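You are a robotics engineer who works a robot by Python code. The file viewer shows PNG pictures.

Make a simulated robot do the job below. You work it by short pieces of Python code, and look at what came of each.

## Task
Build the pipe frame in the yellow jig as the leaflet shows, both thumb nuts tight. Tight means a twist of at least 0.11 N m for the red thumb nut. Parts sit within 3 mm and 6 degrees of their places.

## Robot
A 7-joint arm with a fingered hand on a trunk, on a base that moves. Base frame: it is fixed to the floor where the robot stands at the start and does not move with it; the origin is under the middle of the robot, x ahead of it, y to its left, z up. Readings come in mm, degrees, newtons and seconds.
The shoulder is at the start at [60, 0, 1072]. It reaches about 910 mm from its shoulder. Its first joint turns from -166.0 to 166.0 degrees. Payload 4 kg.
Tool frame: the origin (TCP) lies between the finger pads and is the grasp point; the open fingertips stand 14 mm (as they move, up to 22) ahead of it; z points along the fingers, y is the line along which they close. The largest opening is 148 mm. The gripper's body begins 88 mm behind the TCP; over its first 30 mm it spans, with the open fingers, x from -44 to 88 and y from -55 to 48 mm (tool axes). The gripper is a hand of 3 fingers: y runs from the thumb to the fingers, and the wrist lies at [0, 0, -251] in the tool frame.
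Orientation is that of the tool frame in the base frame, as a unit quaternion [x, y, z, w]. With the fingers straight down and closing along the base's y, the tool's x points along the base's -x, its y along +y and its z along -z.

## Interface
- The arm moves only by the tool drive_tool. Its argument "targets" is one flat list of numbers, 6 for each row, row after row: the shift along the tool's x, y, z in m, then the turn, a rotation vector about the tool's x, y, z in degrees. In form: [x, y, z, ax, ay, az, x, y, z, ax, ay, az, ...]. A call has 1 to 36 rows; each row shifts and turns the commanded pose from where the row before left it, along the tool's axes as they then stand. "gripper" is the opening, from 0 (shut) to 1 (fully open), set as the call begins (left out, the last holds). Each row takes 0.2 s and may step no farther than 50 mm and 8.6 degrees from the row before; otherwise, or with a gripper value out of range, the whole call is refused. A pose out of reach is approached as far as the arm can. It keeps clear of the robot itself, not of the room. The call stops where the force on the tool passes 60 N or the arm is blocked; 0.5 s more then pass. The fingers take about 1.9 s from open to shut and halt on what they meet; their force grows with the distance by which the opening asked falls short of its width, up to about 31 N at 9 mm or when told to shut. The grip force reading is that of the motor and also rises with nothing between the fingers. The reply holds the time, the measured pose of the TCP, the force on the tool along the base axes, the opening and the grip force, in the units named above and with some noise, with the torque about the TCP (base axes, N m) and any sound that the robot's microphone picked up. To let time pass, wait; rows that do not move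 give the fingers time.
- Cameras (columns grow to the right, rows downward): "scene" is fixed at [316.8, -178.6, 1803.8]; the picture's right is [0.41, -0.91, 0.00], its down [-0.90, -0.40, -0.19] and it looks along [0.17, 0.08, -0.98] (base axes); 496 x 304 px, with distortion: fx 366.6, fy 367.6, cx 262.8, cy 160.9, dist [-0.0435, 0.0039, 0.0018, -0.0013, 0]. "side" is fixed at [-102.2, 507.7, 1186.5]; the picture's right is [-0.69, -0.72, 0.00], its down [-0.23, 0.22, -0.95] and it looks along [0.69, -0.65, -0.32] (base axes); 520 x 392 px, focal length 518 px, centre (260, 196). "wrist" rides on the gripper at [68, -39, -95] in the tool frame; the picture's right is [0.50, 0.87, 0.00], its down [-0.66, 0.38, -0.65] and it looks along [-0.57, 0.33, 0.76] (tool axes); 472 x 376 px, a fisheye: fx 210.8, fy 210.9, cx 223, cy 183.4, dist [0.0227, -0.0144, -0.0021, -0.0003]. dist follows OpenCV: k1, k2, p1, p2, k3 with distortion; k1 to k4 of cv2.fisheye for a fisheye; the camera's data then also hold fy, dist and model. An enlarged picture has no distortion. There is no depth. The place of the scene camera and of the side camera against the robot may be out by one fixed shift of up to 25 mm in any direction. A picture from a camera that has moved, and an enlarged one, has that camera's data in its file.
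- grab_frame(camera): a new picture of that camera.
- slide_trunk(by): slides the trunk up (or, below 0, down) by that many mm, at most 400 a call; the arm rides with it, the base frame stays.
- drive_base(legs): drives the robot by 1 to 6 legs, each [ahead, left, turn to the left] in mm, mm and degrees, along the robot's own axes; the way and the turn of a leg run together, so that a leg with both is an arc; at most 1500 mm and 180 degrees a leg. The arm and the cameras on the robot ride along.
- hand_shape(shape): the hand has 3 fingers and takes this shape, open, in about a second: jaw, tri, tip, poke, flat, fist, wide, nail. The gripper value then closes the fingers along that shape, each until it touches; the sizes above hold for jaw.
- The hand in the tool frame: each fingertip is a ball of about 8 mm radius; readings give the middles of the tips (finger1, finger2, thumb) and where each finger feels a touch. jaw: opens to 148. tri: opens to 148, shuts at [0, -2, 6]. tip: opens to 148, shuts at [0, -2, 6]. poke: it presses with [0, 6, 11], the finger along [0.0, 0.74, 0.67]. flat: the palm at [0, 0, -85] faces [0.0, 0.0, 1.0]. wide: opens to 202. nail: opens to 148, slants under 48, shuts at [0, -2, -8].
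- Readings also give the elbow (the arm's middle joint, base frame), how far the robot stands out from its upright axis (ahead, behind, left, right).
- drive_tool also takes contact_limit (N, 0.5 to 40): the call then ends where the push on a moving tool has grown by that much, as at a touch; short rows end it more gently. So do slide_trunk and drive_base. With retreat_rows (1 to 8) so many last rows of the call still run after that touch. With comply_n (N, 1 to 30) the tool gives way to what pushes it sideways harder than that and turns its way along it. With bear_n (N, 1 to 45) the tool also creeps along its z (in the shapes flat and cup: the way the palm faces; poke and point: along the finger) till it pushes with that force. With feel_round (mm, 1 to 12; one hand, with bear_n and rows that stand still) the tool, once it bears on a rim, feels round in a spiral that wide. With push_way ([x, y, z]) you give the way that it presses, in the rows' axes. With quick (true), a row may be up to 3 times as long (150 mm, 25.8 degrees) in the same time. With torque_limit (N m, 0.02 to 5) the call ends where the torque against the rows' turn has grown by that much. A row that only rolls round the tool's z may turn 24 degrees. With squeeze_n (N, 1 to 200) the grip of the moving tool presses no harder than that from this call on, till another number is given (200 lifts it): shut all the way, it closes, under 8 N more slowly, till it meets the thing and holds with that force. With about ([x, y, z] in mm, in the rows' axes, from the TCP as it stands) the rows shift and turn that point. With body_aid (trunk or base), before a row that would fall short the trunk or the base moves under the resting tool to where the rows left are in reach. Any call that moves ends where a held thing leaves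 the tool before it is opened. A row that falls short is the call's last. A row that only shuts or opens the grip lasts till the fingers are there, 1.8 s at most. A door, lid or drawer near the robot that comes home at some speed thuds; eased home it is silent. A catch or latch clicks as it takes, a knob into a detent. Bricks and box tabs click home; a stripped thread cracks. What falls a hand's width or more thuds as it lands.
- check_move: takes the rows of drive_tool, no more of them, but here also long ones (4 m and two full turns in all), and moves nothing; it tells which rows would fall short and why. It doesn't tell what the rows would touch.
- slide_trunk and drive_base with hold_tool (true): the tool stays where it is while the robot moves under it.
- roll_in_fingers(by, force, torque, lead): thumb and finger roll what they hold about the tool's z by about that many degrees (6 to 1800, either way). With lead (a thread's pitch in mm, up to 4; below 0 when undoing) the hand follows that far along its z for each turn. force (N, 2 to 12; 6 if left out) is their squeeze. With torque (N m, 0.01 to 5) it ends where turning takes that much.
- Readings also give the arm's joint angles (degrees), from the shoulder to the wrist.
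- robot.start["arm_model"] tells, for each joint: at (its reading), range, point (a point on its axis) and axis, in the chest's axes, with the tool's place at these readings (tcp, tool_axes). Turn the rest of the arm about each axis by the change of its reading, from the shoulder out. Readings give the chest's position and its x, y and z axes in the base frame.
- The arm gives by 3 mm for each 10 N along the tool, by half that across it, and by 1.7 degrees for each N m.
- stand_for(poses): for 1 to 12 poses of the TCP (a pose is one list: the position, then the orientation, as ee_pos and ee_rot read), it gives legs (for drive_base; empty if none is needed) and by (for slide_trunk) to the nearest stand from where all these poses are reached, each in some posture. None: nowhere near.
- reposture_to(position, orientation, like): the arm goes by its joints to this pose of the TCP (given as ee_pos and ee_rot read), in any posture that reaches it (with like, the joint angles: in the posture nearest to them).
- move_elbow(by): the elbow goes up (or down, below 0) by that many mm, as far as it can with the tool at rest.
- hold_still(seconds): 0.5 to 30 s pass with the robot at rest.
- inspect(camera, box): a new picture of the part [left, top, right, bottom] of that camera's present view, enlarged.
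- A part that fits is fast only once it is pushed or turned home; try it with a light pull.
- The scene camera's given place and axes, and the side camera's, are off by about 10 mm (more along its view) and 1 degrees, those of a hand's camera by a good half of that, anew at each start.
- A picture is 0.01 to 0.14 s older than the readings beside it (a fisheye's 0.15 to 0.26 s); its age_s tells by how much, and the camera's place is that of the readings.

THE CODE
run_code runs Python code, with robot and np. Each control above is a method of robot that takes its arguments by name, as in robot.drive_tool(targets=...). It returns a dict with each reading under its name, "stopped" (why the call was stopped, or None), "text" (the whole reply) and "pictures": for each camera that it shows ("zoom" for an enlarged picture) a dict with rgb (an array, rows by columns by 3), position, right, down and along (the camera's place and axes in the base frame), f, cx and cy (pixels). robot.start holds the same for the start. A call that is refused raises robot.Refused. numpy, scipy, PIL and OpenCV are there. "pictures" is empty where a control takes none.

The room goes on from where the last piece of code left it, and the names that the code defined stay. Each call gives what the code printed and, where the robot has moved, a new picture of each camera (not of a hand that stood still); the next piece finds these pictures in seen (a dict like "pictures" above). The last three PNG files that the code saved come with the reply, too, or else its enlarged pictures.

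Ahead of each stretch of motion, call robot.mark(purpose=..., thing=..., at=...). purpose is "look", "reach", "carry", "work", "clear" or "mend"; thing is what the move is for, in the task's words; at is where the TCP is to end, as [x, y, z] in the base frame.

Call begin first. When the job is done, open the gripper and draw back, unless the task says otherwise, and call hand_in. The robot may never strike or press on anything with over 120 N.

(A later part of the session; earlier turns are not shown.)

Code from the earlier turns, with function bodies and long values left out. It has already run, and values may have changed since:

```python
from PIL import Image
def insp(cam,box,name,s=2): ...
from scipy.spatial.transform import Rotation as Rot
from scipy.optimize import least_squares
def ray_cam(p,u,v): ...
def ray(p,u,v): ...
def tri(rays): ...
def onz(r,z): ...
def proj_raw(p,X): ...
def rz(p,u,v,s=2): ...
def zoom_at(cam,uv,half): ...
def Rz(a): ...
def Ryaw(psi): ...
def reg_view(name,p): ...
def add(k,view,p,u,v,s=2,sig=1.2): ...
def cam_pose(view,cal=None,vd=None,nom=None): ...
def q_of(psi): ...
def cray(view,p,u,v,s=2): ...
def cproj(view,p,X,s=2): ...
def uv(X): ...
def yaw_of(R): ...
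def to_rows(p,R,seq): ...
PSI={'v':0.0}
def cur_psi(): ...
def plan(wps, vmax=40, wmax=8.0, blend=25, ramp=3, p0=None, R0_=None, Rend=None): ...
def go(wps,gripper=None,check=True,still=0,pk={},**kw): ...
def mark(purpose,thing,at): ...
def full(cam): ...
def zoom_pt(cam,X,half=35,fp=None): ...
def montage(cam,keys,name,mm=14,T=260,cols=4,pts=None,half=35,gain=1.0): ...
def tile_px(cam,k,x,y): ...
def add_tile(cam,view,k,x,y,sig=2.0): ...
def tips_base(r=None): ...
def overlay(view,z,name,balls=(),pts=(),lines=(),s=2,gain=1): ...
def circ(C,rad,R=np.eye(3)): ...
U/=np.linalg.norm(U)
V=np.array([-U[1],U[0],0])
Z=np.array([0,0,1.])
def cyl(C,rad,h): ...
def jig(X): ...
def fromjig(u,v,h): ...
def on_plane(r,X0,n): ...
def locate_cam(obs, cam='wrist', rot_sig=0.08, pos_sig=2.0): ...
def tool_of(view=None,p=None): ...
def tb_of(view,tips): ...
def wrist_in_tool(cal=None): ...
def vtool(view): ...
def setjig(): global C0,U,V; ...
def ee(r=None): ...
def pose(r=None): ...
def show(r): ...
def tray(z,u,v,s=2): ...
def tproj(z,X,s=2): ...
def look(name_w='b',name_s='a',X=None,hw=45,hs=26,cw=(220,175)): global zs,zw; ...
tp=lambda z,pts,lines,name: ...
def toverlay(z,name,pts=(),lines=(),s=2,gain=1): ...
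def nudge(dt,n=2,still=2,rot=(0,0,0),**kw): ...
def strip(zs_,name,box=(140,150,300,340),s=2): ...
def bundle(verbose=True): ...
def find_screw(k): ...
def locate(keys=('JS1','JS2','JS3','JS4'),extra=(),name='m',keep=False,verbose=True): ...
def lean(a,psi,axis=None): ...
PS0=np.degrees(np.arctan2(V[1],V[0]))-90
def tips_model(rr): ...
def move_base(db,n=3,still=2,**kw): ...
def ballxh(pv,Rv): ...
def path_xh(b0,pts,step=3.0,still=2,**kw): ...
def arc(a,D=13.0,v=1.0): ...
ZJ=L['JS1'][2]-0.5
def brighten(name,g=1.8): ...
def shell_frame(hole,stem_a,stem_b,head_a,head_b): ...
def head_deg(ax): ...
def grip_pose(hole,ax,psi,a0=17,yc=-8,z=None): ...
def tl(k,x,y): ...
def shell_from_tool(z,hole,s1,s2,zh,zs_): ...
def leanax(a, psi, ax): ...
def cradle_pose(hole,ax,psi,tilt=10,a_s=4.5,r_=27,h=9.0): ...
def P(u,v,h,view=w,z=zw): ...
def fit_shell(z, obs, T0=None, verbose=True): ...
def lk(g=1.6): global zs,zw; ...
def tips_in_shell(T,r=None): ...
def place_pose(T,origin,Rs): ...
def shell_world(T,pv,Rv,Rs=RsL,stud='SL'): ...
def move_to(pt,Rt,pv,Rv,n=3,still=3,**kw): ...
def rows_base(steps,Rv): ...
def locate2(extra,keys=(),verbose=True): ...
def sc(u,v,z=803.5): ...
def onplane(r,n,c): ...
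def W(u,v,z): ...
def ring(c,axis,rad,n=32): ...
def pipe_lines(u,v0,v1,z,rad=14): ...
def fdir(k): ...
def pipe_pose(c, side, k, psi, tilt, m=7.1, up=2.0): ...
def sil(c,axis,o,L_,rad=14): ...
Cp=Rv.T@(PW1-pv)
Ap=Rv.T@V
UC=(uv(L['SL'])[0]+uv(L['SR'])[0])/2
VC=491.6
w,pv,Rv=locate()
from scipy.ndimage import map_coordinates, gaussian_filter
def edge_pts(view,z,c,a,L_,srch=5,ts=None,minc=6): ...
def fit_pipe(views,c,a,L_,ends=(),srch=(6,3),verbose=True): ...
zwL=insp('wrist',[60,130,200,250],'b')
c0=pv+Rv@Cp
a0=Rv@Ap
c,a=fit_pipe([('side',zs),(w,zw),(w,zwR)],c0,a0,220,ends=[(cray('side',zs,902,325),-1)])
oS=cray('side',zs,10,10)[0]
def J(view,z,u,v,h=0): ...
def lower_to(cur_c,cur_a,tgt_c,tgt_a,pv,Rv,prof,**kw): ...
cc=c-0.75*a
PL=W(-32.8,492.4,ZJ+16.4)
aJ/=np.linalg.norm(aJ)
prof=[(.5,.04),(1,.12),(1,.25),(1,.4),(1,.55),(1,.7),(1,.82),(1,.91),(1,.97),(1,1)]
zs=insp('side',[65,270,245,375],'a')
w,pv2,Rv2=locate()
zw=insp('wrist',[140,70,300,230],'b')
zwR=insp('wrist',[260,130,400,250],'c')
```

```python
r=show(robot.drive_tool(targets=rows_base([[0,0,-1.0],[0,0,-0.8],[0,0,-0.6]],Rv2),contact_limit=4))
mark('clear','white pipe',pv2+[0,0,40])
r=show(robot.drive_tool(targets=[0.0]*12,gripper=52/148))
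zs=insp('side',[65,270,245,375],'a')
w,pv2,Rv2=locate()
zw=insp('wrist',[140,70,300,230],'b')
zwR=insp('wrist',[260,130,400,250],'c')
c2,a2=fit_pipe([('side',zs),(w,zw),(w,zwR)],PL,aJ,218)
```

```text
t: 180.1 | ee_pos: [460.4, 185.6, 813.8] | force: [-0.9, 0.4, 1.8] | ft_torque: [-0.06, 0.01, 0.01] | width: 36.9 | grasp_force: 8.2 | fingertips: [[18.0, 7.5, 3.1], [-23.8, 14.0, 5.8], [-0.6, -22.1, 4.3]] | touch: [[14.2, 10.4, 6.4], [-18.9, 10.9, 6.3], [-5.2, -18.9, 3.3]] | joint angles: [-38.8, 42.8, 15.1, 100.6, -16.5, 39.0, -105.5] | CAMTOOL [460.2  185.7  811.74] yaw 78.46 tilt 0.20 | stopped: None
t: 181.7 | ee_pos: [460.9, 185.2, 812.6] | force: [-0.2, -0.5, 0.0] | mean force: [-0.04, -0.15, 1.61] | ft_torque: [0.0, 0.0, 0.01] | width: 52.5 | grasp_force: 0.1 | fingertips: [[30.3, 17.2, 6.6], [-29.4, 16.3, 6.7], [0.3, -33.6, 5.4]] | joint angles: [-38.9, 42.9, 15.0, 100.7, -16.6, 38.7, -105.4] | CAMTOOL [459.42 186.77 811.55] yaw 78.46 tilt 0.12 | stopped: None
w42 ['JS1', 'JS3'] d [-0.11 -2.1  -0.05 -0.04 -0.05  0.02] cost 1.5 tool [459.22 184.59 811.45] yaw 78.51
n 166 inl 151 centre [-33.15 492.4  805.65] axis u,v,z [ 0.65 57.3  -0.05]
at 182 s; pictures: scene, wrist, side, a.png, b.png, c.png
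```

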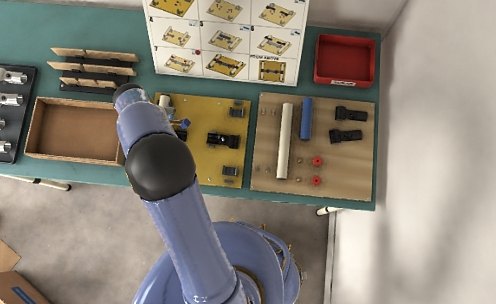

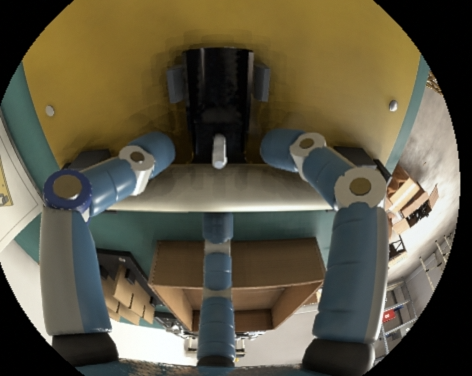

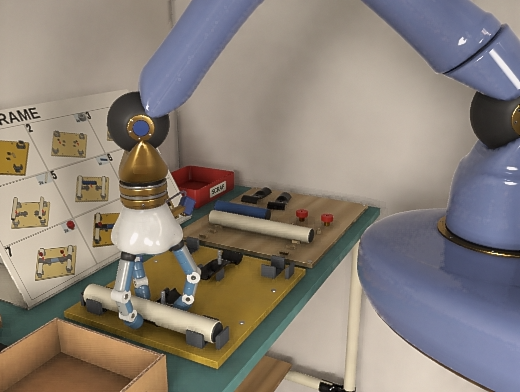

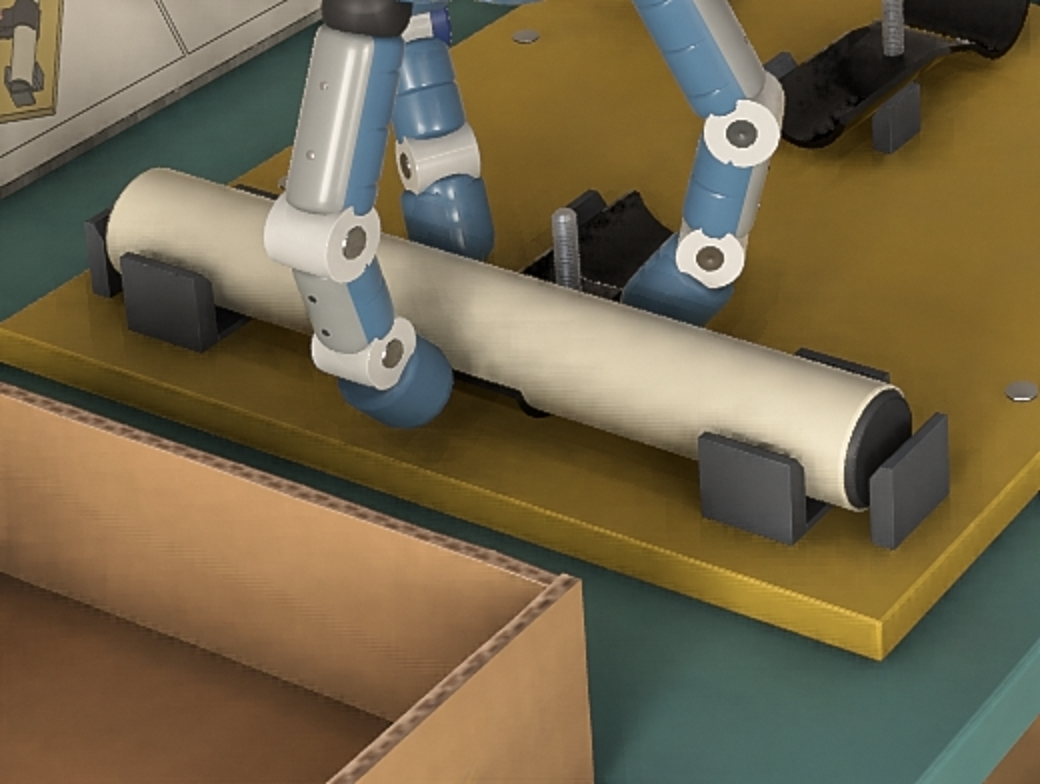

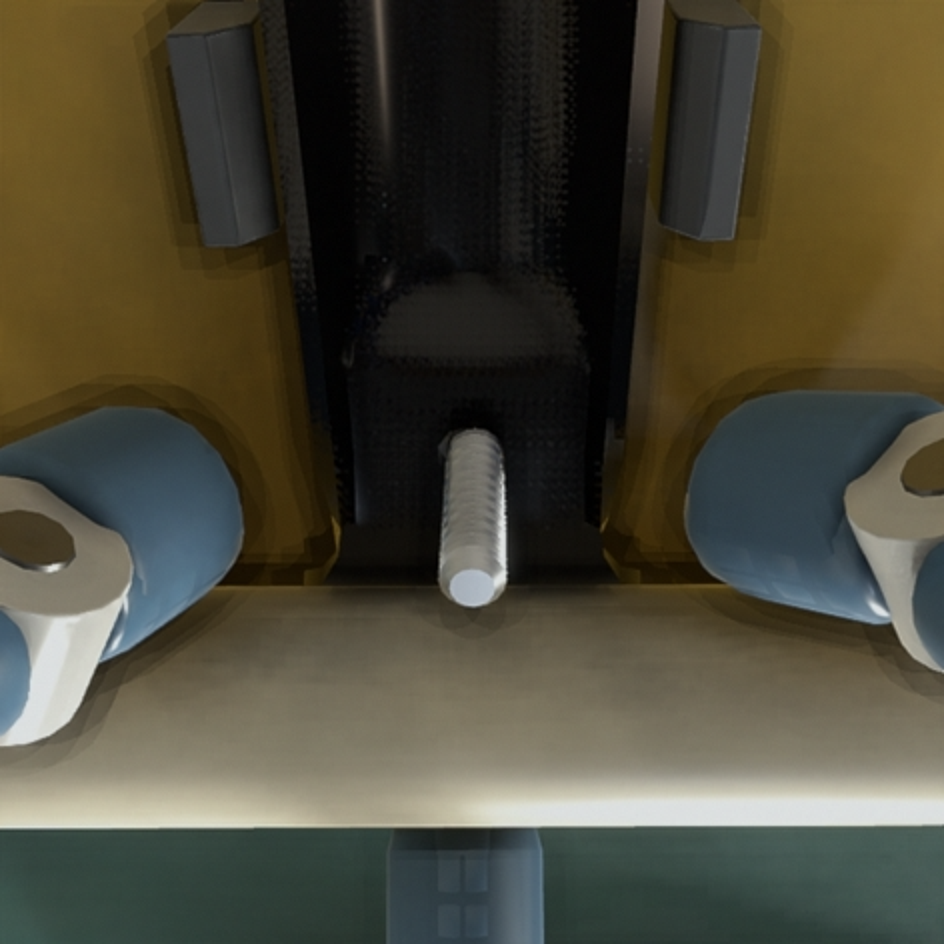

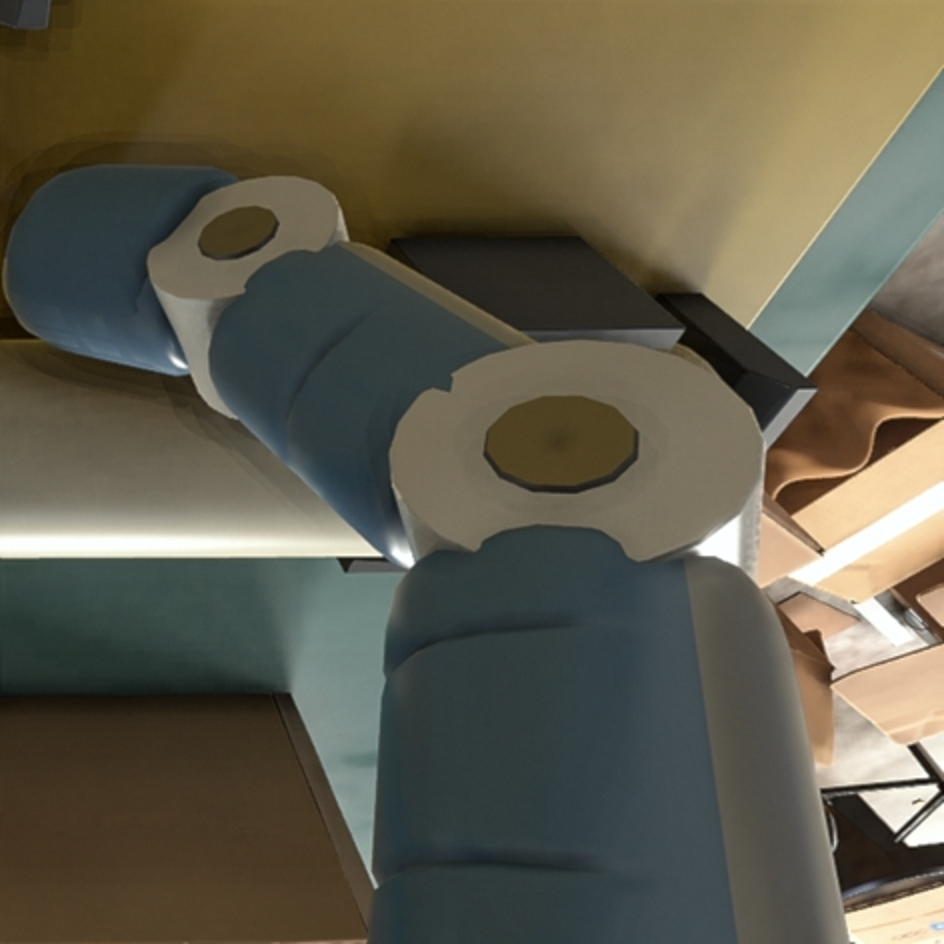

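```python
PW2=W(320.4,506.2,801.6); psi2=PS0+90
Gp,Rp=pipe_pose(PW2,U,3,psi2,0,up=1.6)
p,_=pose(); PSI['v']=78.5
mark('reach','second white pipe',Gp+[0,0,26])
r=go([(p+[0,0,44],77),(Gp+[0,0,46],psi2),(Gp+[0,0,26],psi2)],still=3,pk=dict(vmax=42,blend=18,ramp=3,Rend=Rp))
zs=insp('side',[200,190,320,270],'a')
fp=full('wrist'); Image.fromarray(fp['rgb']).resize((944,752),Image.BICUBIC).save('b.png')
montage('wrist',['BS1','BS3','JS1','JS2','JS3','JS4','SL','SR','P1','P2','N1','N2'],'m',mm=12);
```

```text
15 rows
t: 184.8 | ee_pos: [580.4, -130.2, 832.3] | force: [-0.6, -0.7, -0.5] | mean force: [0.24, -0.04, -0.2] | ft_torque: [0.0, 0.0, 0.02] | width: 52.6 | grasp_force: 0.0 | fingertips: [[30.3, 17.2, 6.6], [-29.4, 16.3, 6.7], [0.3, -33.6, 5.4]] | joint angles: [-5.2, 34.1, 1.7, 112.2, -1.3, 33.7, -101.3] | CAMTOOL [ 581.31 -130.07  829.91] yaw 18.92 tilt 0.25 | stopped: None
at 185 s; pictures: scene, wrist, side, a.png, b.png, m.png
```

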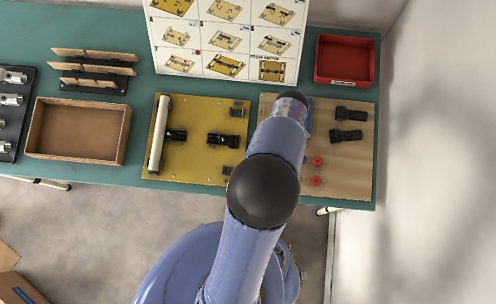

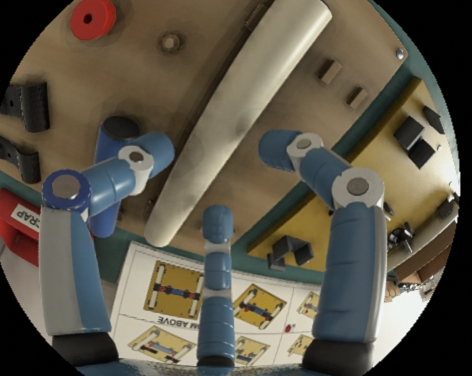

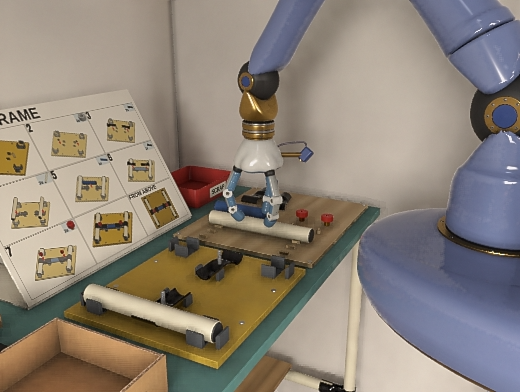

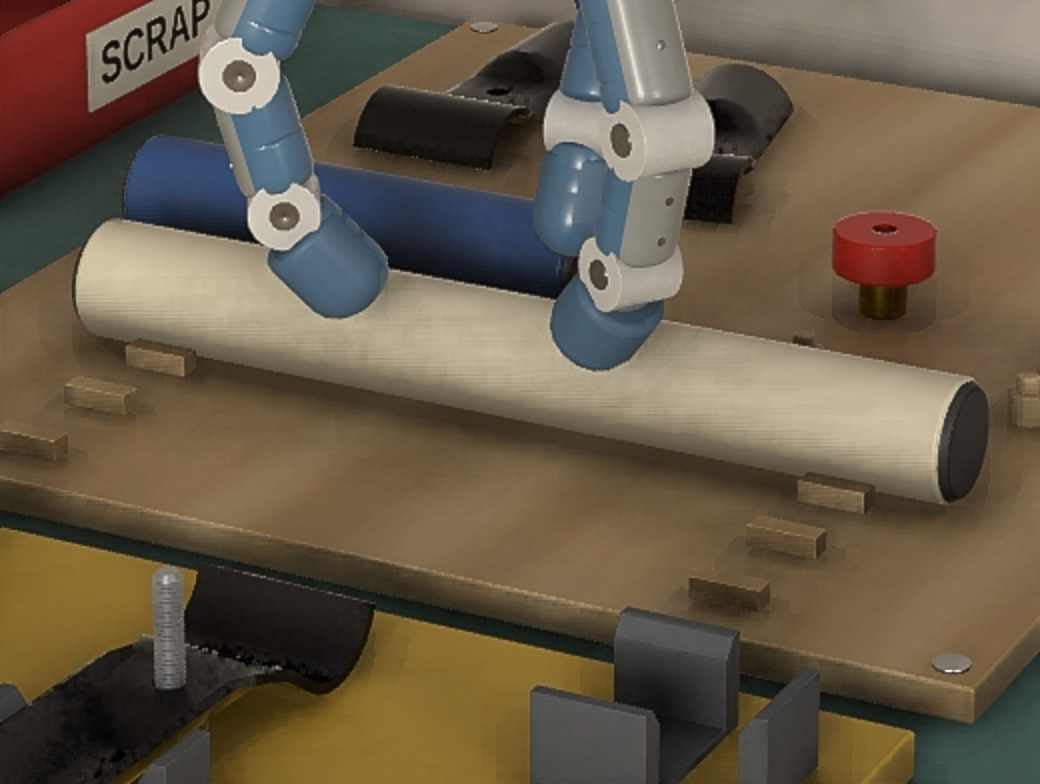

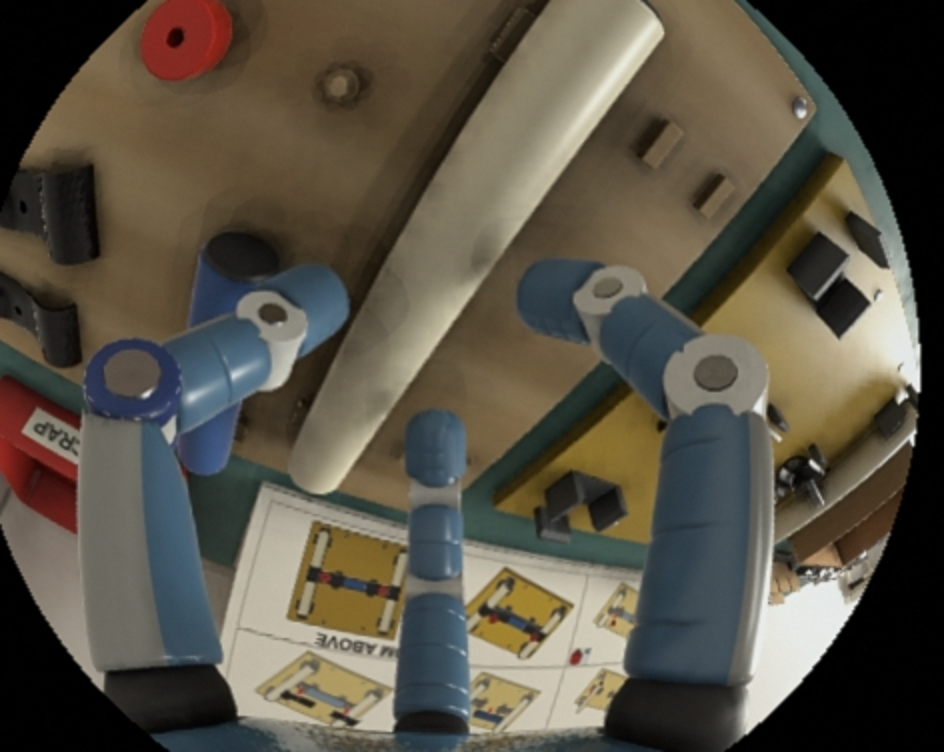

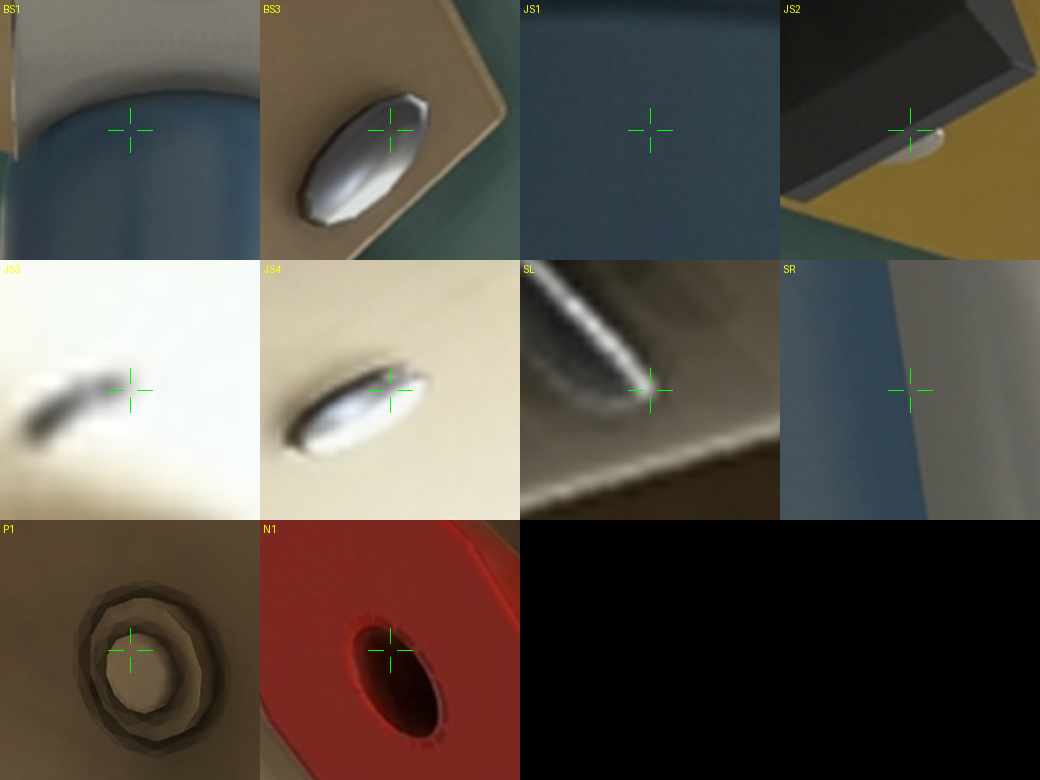

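```python
ex=[tl('BS3',106,161),tl('JS4',100,152),tl('P1',138,153),tl('N1',136,162)]
w,pv,Rv=locate2(ex); print(uv(pv),uv(Gp))
zw=insp('wrist',[140,50,300,250],'b')
c2,a2=fit_pipe([('side',zs),(w,zw)],PW2,V,218,ends=[(cray('side',zs,966,442),-1)])
overlay(w,zw,'b',lines=sil(PW2,V,cam_pose(w)[0],218)+[ring(PW2+V*107,V,14)])
insp('wrist',[125,245,300,370],'c');
```

```text
w43 ['BS3', 'JS4', 'P1', 'N1'] d [-1.06 -1.19 -0.22 -0.05 -0.11 -0.03] cost 10.7 tool [ 580.04 -131.17  829.62] yaw 18.97
[313.52 505.33 829.62] [313.3 506.2 806. ]
n 211 inl 199 centre [320.32 506.41 801.32] axis u,v,z [ 0.09 57.3   0.06]
at 185 s; pictures: b.png, c.png
```

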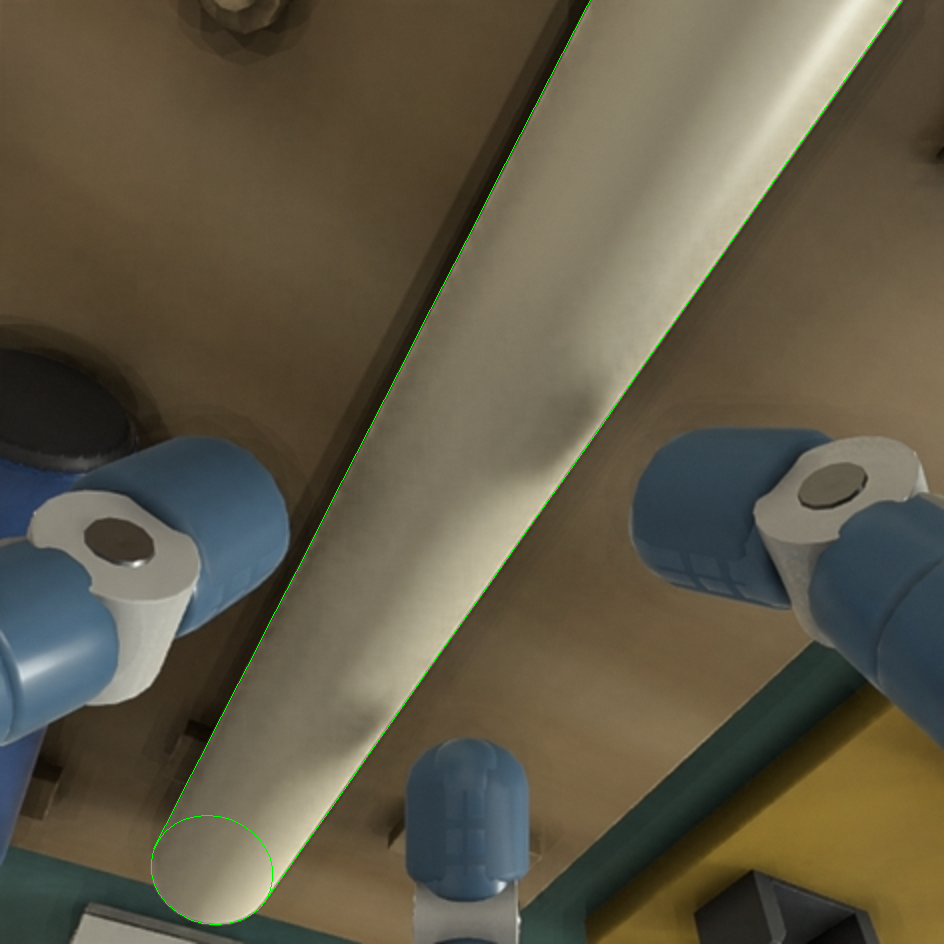

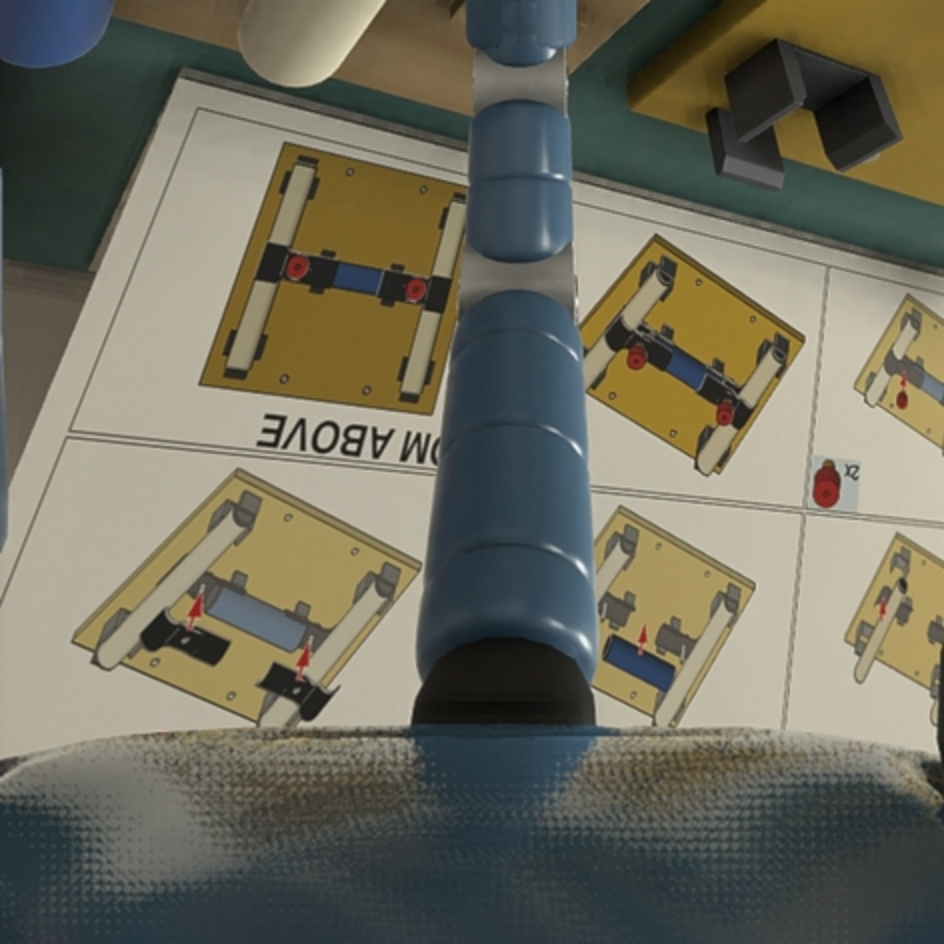

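```python
PW2=W(320.35,506.3,801.4)
Gp,Rp=pipe_pose(PW2,U,3,psi2,0,up=1.8)
mark('reach','second white pipe',Gp)
def descend(Gp,Rp,pv,Rv,prof=[(0.6,0.12),(1,0.34),(1,0.6),(1,0.82),(1,0.95),(1,1)],still=3,**kw):
    rv=Rot.from_matrix(Rv.T@Rp).as_rotvec(); seq=[]
    for t,tz in prof:
        q=pv+(Gp-pv)*t; q[2]=pv[2]+(Gp[2]-pv[2])*tz; seq.append((q,Rv@Rot.from_rotvec(rv*t).as_matrix()))
    return show(robot.drive_tool(targets=[float(x) for x in to_rows(pv,Rv,seq)+[0]*6*still],**kw))
r=descend(Gp,Rp,pv,Rv,contact_limit=3)
zs=insp('side',[200,190,320,270],'a')
zw=insp('wrist',[140,50,300,250],'b')
montage('wrist',['BS3','JS4','P1','N1'],'m',mm=12);
```

```text
t: 186.8 | ee_pos: [581.5, -132.1, 810.2] | force: [0.2, -0.6, 0.0] | mean force: [-0.38, 0.19, 0.22] | ft_torque: [0.02, 0.01, -0.01] | width: 52.6 | grasp_force: 0.0 | fingertips: [[30.3, 17.2, 6.6], [-29.4, 16.3, 6.7], [0.3, -33.6, 5.4]] | joint angles: [-5.7, 37.1, 1.3, 111.9, -2.1, 30.9, -100.6] | CAMTOOL [ 581.96 -131.6   807.59] yaw 18.95 tilt 0.42 | stopped: None
at 187 s; pictures: scene, wrist, side, a.png, b.png, m.png
```

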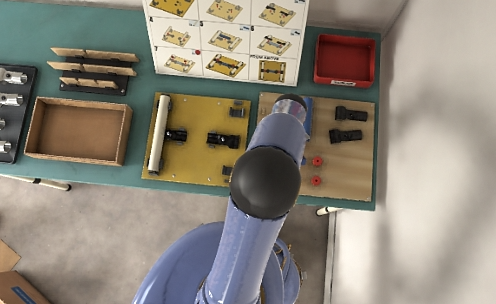

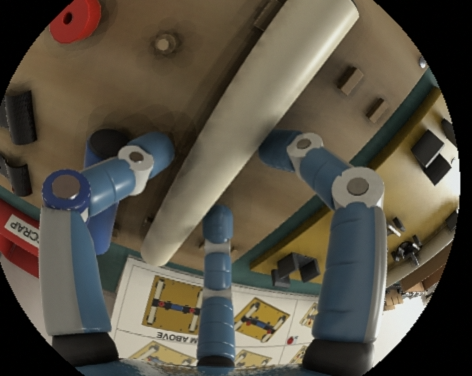

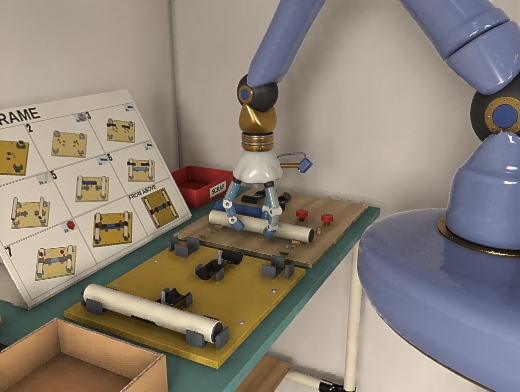

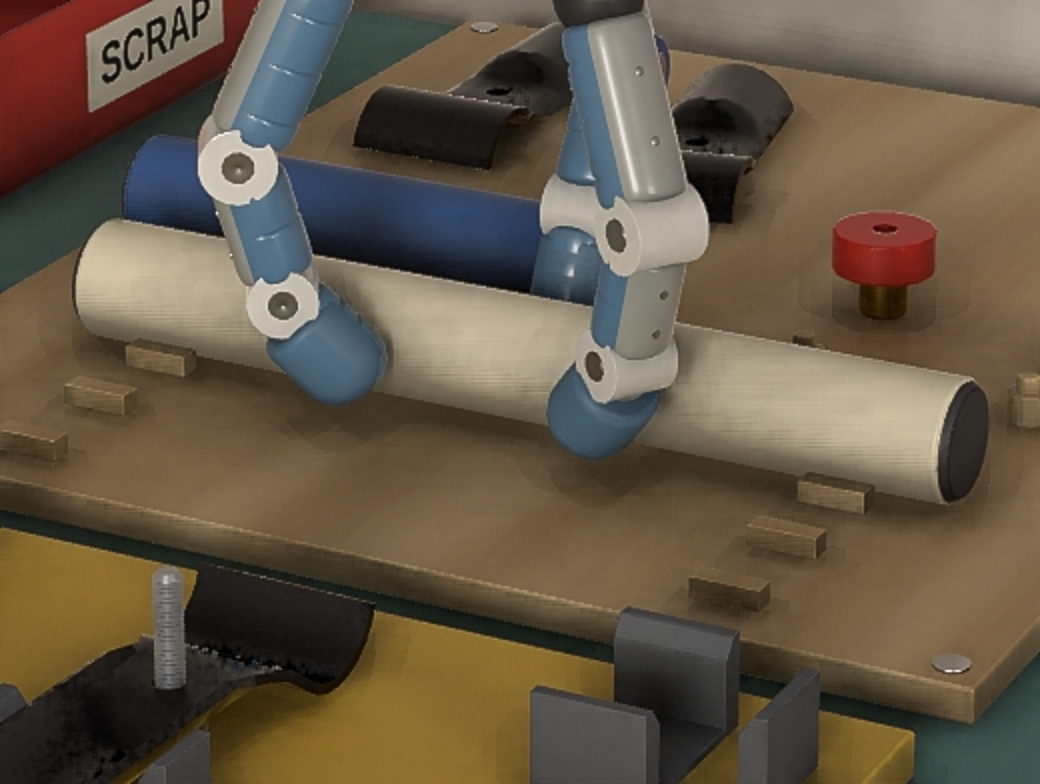

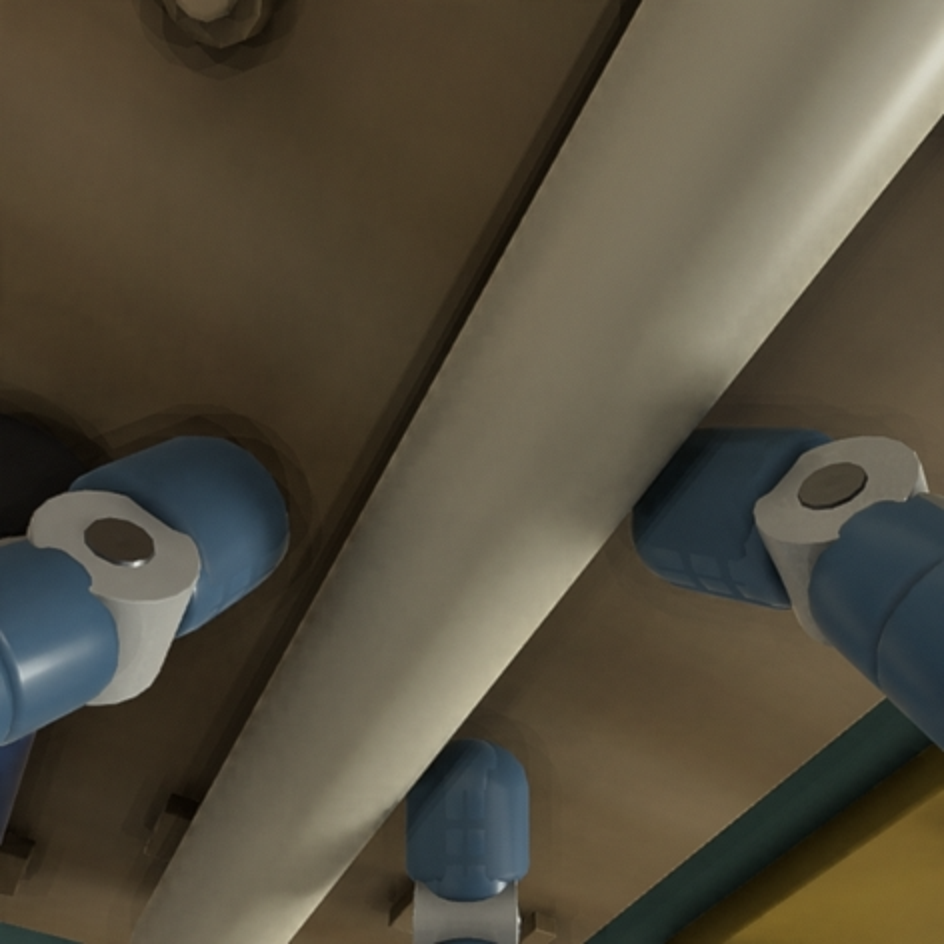

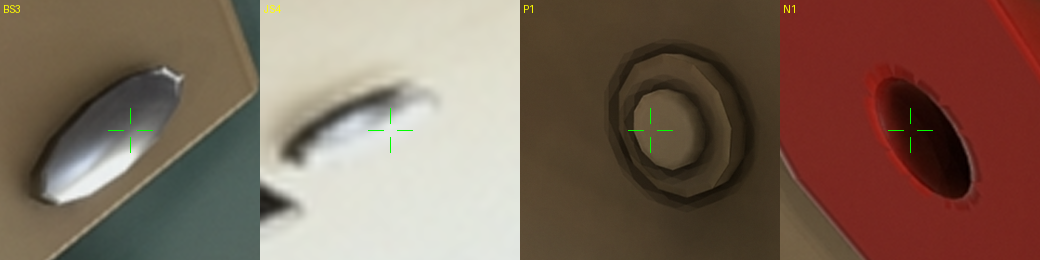

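```python
ex=[tl('BS3',109,137),tl('JS4',100,128),tl('P1',144,130),tl('N1',143,138)]
w,pv,Rv=locate2(ex); print(uv(pv),uv(Gp))
c2,a2=fit_pipe([('side',zs),(w,zw)],PW2,V,218,ends=[(cray('side',zs,966,442),-1)])
print(Rv.T@(c2-pv))
```

```text
w44 ['BS3', 'JS4', 'P1', 'N1'] d [ 0.35 -0.62  0.84  0.   -0.17 -0.08] cost 11.6 tool [ 582.07 -131.99  808.42] yaw 19.00
[314.96 506.98 808.42] [313.25 506.3  805.6 ]
n 188 inl 178 centre [320.42 506.45 801.26] axis u,v,z [ 0.08 57.3   0.05]
[ 0.54 -5.44  7.18]
at 187 s; pictures: none, as the robot has not moved
```

```python
r=move_base(-1.5*U-0.4*V+[0,0,-2.9],n=2,still=1)
pre=pose()[0]
r=show(robot.drive_tool(targets=[0.0]*6*3,gripper=28/148,squeeze_n=8))
zs=insp('side',[200,190,320,270],'a')
zw=insp('wrist',[140,50,300,250],'b')
montage('wrist',['BS3','JS4','P1','N1'],'m',mm=12);
```

```text
t: 187.6 | ee_pos: [582.7, -128.5, 805.5] | force: [0.7, 1.3, -0.4] | ft_torque: [-0.02, 0.0, 0.0] | width: 52.6 | grasp_force: 0.1 | fingertips: [[30.3, 17.2, 6.6], [-29.4, 16.3, 6.7], [0.3, -33.6, 5.4]] | joint angles: [-5.9, 37.6, 1.3, 111.9, -2.1, 30.4, -100.3] | CAMTOOL [ 582.16 -129.19  804.04] yaw 18.88 tilt 0.40 | stopped: None
t: 188.8 | ee_pos: [582.8, -128.6, 805.4] | force: [1.0, 0.2, -0.4] | mean force: [0.16, -0.23, 0.03] | ft_torque: [-0.02, -0.02, -0.02] | width: 36.0 | grasp_force: 7.9 | fingertips: [[15.4, 12.4, 4.6], [-16.1, 11.8, 3.7], [0.2, -26.7, 5.3]] | touch: [[15.7, 5.7, 4.2], [-16.2, 6.1, 5.1], [0.2, -21.2, 5.4]] | joint angles: [-5.9, 37.6, 1.3, 111.9, -2.1, 30.3, -100.3] | CAMTOOL [ 582.28 -129.28  803.95] yaw 18.87 tilt 0.40 | stopped: None
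at 189 s; pictures: scene, wrist, side, a.png, b.png, m.png
```

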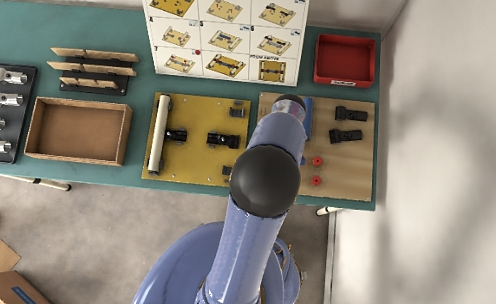

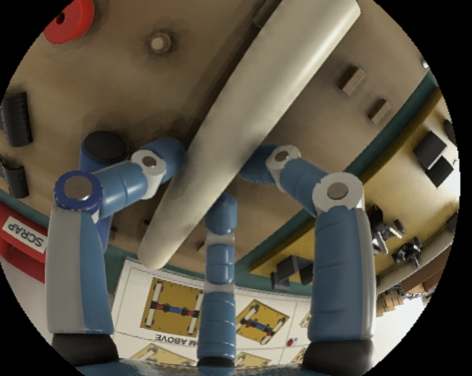

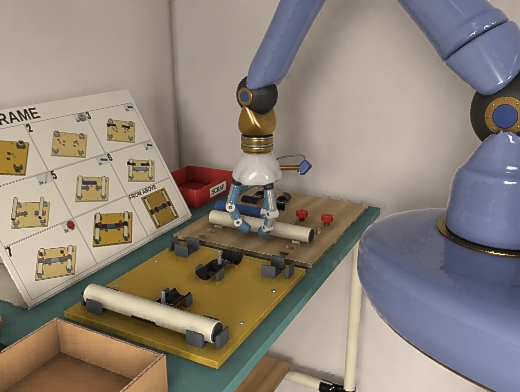

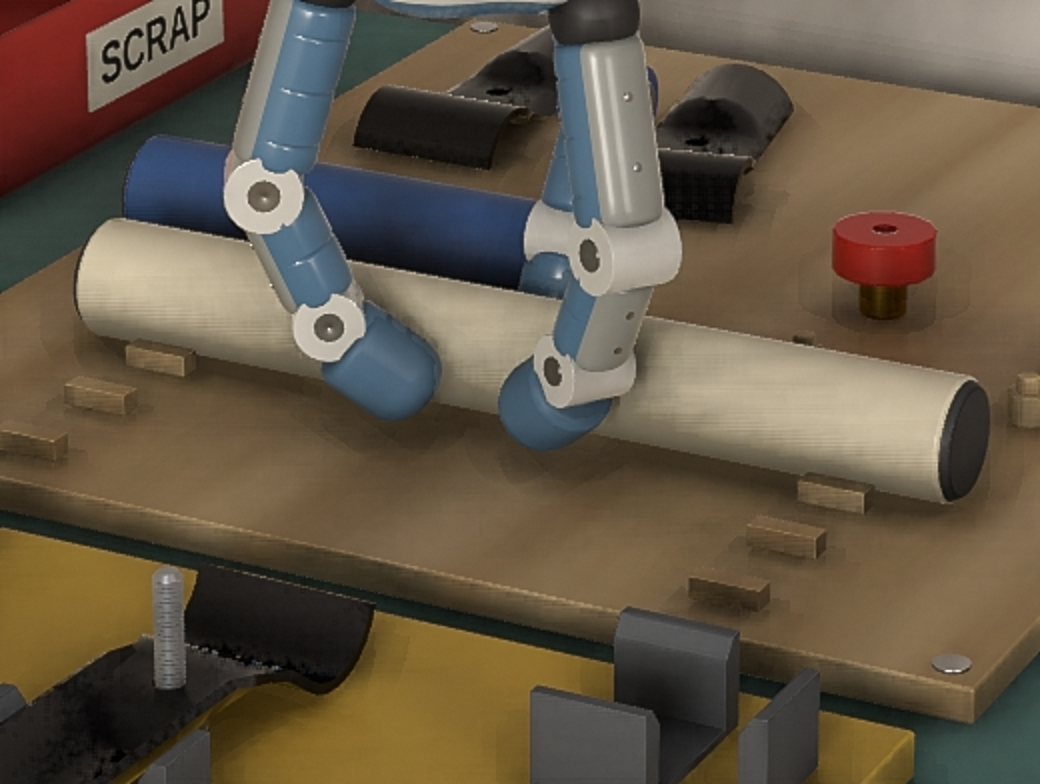

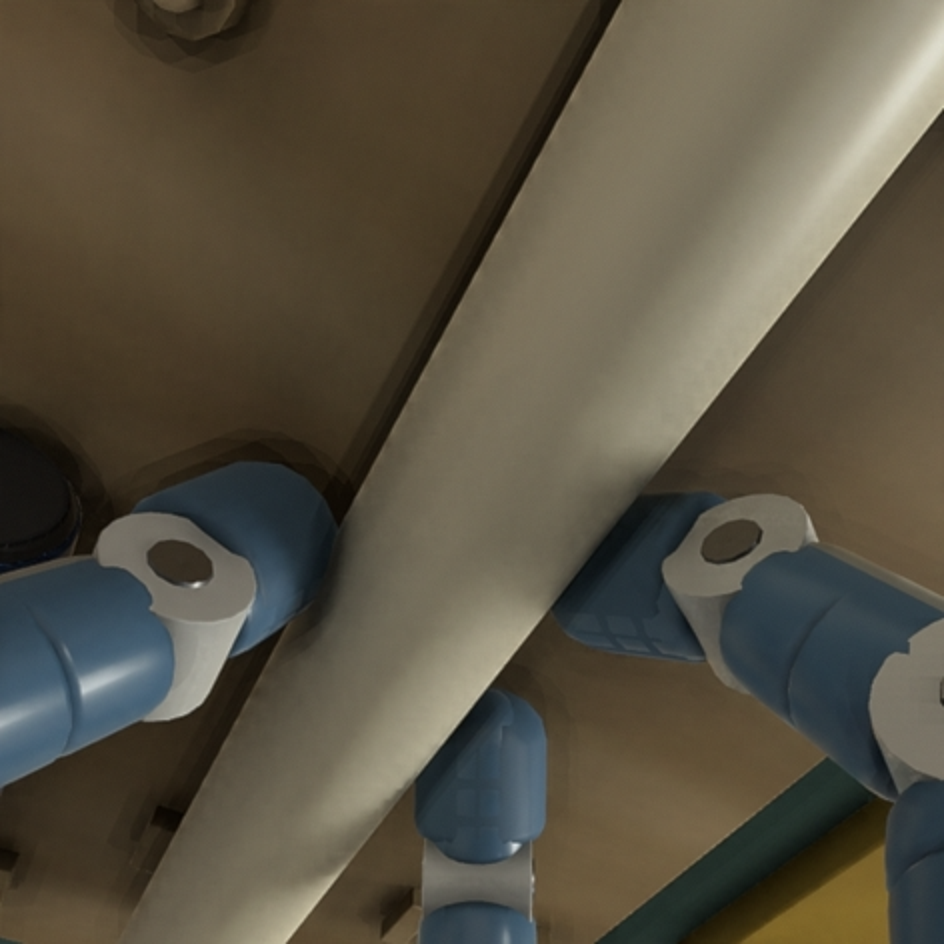

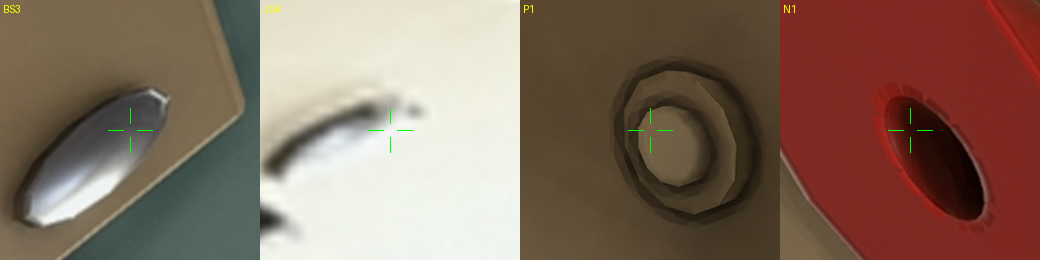

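```python
ex=[tl('BS3',95,157),tl('P1',149,146),tl('N1',155,159)]
w,pv,Rv=locate2(ex)
c2,a2=fit_pipe([('side',zs),(w,zw)],PW2,V,218,ends=[(cray('side',zs,967,441),-1)])
Cp=Rv.T@(c2-pv); Ap=Rv.T@a2; print(Cp,Ap)
PR=W(UC+104.5,492.2,ZJ+15.9)
if 2.0<Cp[2]<5.2:
    Rt=Ryaw(psi2); ph=PR+[0,0,28]-Rt@Cp
    p,_=pose(); PSI['v']=18.9
    mark('carry','second white pipe',ph)
    r=go([(np.r_[p[:2],847],psi2),(np.r_[ph[:2],847],psi2),(ph,psi2)],still=3,pk=dict(vmax=20,blend=18,ramp=4))
    zs=insp('side',[160,215,310,300],'a')
    zw=insp('wrist',[140,50,300,250],'b')
    montage('wrist',['BS1','BS3','JS1','JS2','JS3','JS4','SL','SR'],'m',mm=12);
```

```text
w45 ['BS3', 'P1', 'N1'] d [ 0.29 -1.93  0.61  0.03 -0.32 -0.24] cost 11.8 tool [ 582.12 -130.75  804.57] yaw 18.91
n 182 inl 175 centre [321.34 506.49 801.1 ] axis u,v,z [ 0.21 57.3   0.01]
[ 0.92 -7.54  3.48] [-1. -0. -0.]
16 rows
t: 192.1 | ee_pos: [520.6, 1.0, 839.4] | force: [0.5, 0.4, -2.0] | mean force: [0.14, 0.13, -1.67] | ft_torque: [-0.01, -0.02, 0.0] | width: 36.0 | grasp_force: 8.4 | fingertips: [[16.7, 11.6, 3.6], [-16.1, 11.8, 3.7], [0.2, -26.7, 5.3]] | touch: [[16.0, 6.0, 4.1], [-16.3, 6.1, 4.1], [0.3, -21.0, 5.0]] | joint angles: [-24.5, 30.9, 2.1, 116.4, -1.6, 33.0, -81.9] | CAMTOOL [520.12   1.56 837.15] yaw 19.38 tilt 0.29 | stopped: None
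at 192 s; pictures: scene, wrist, side, a.png, b.png, m.png
```

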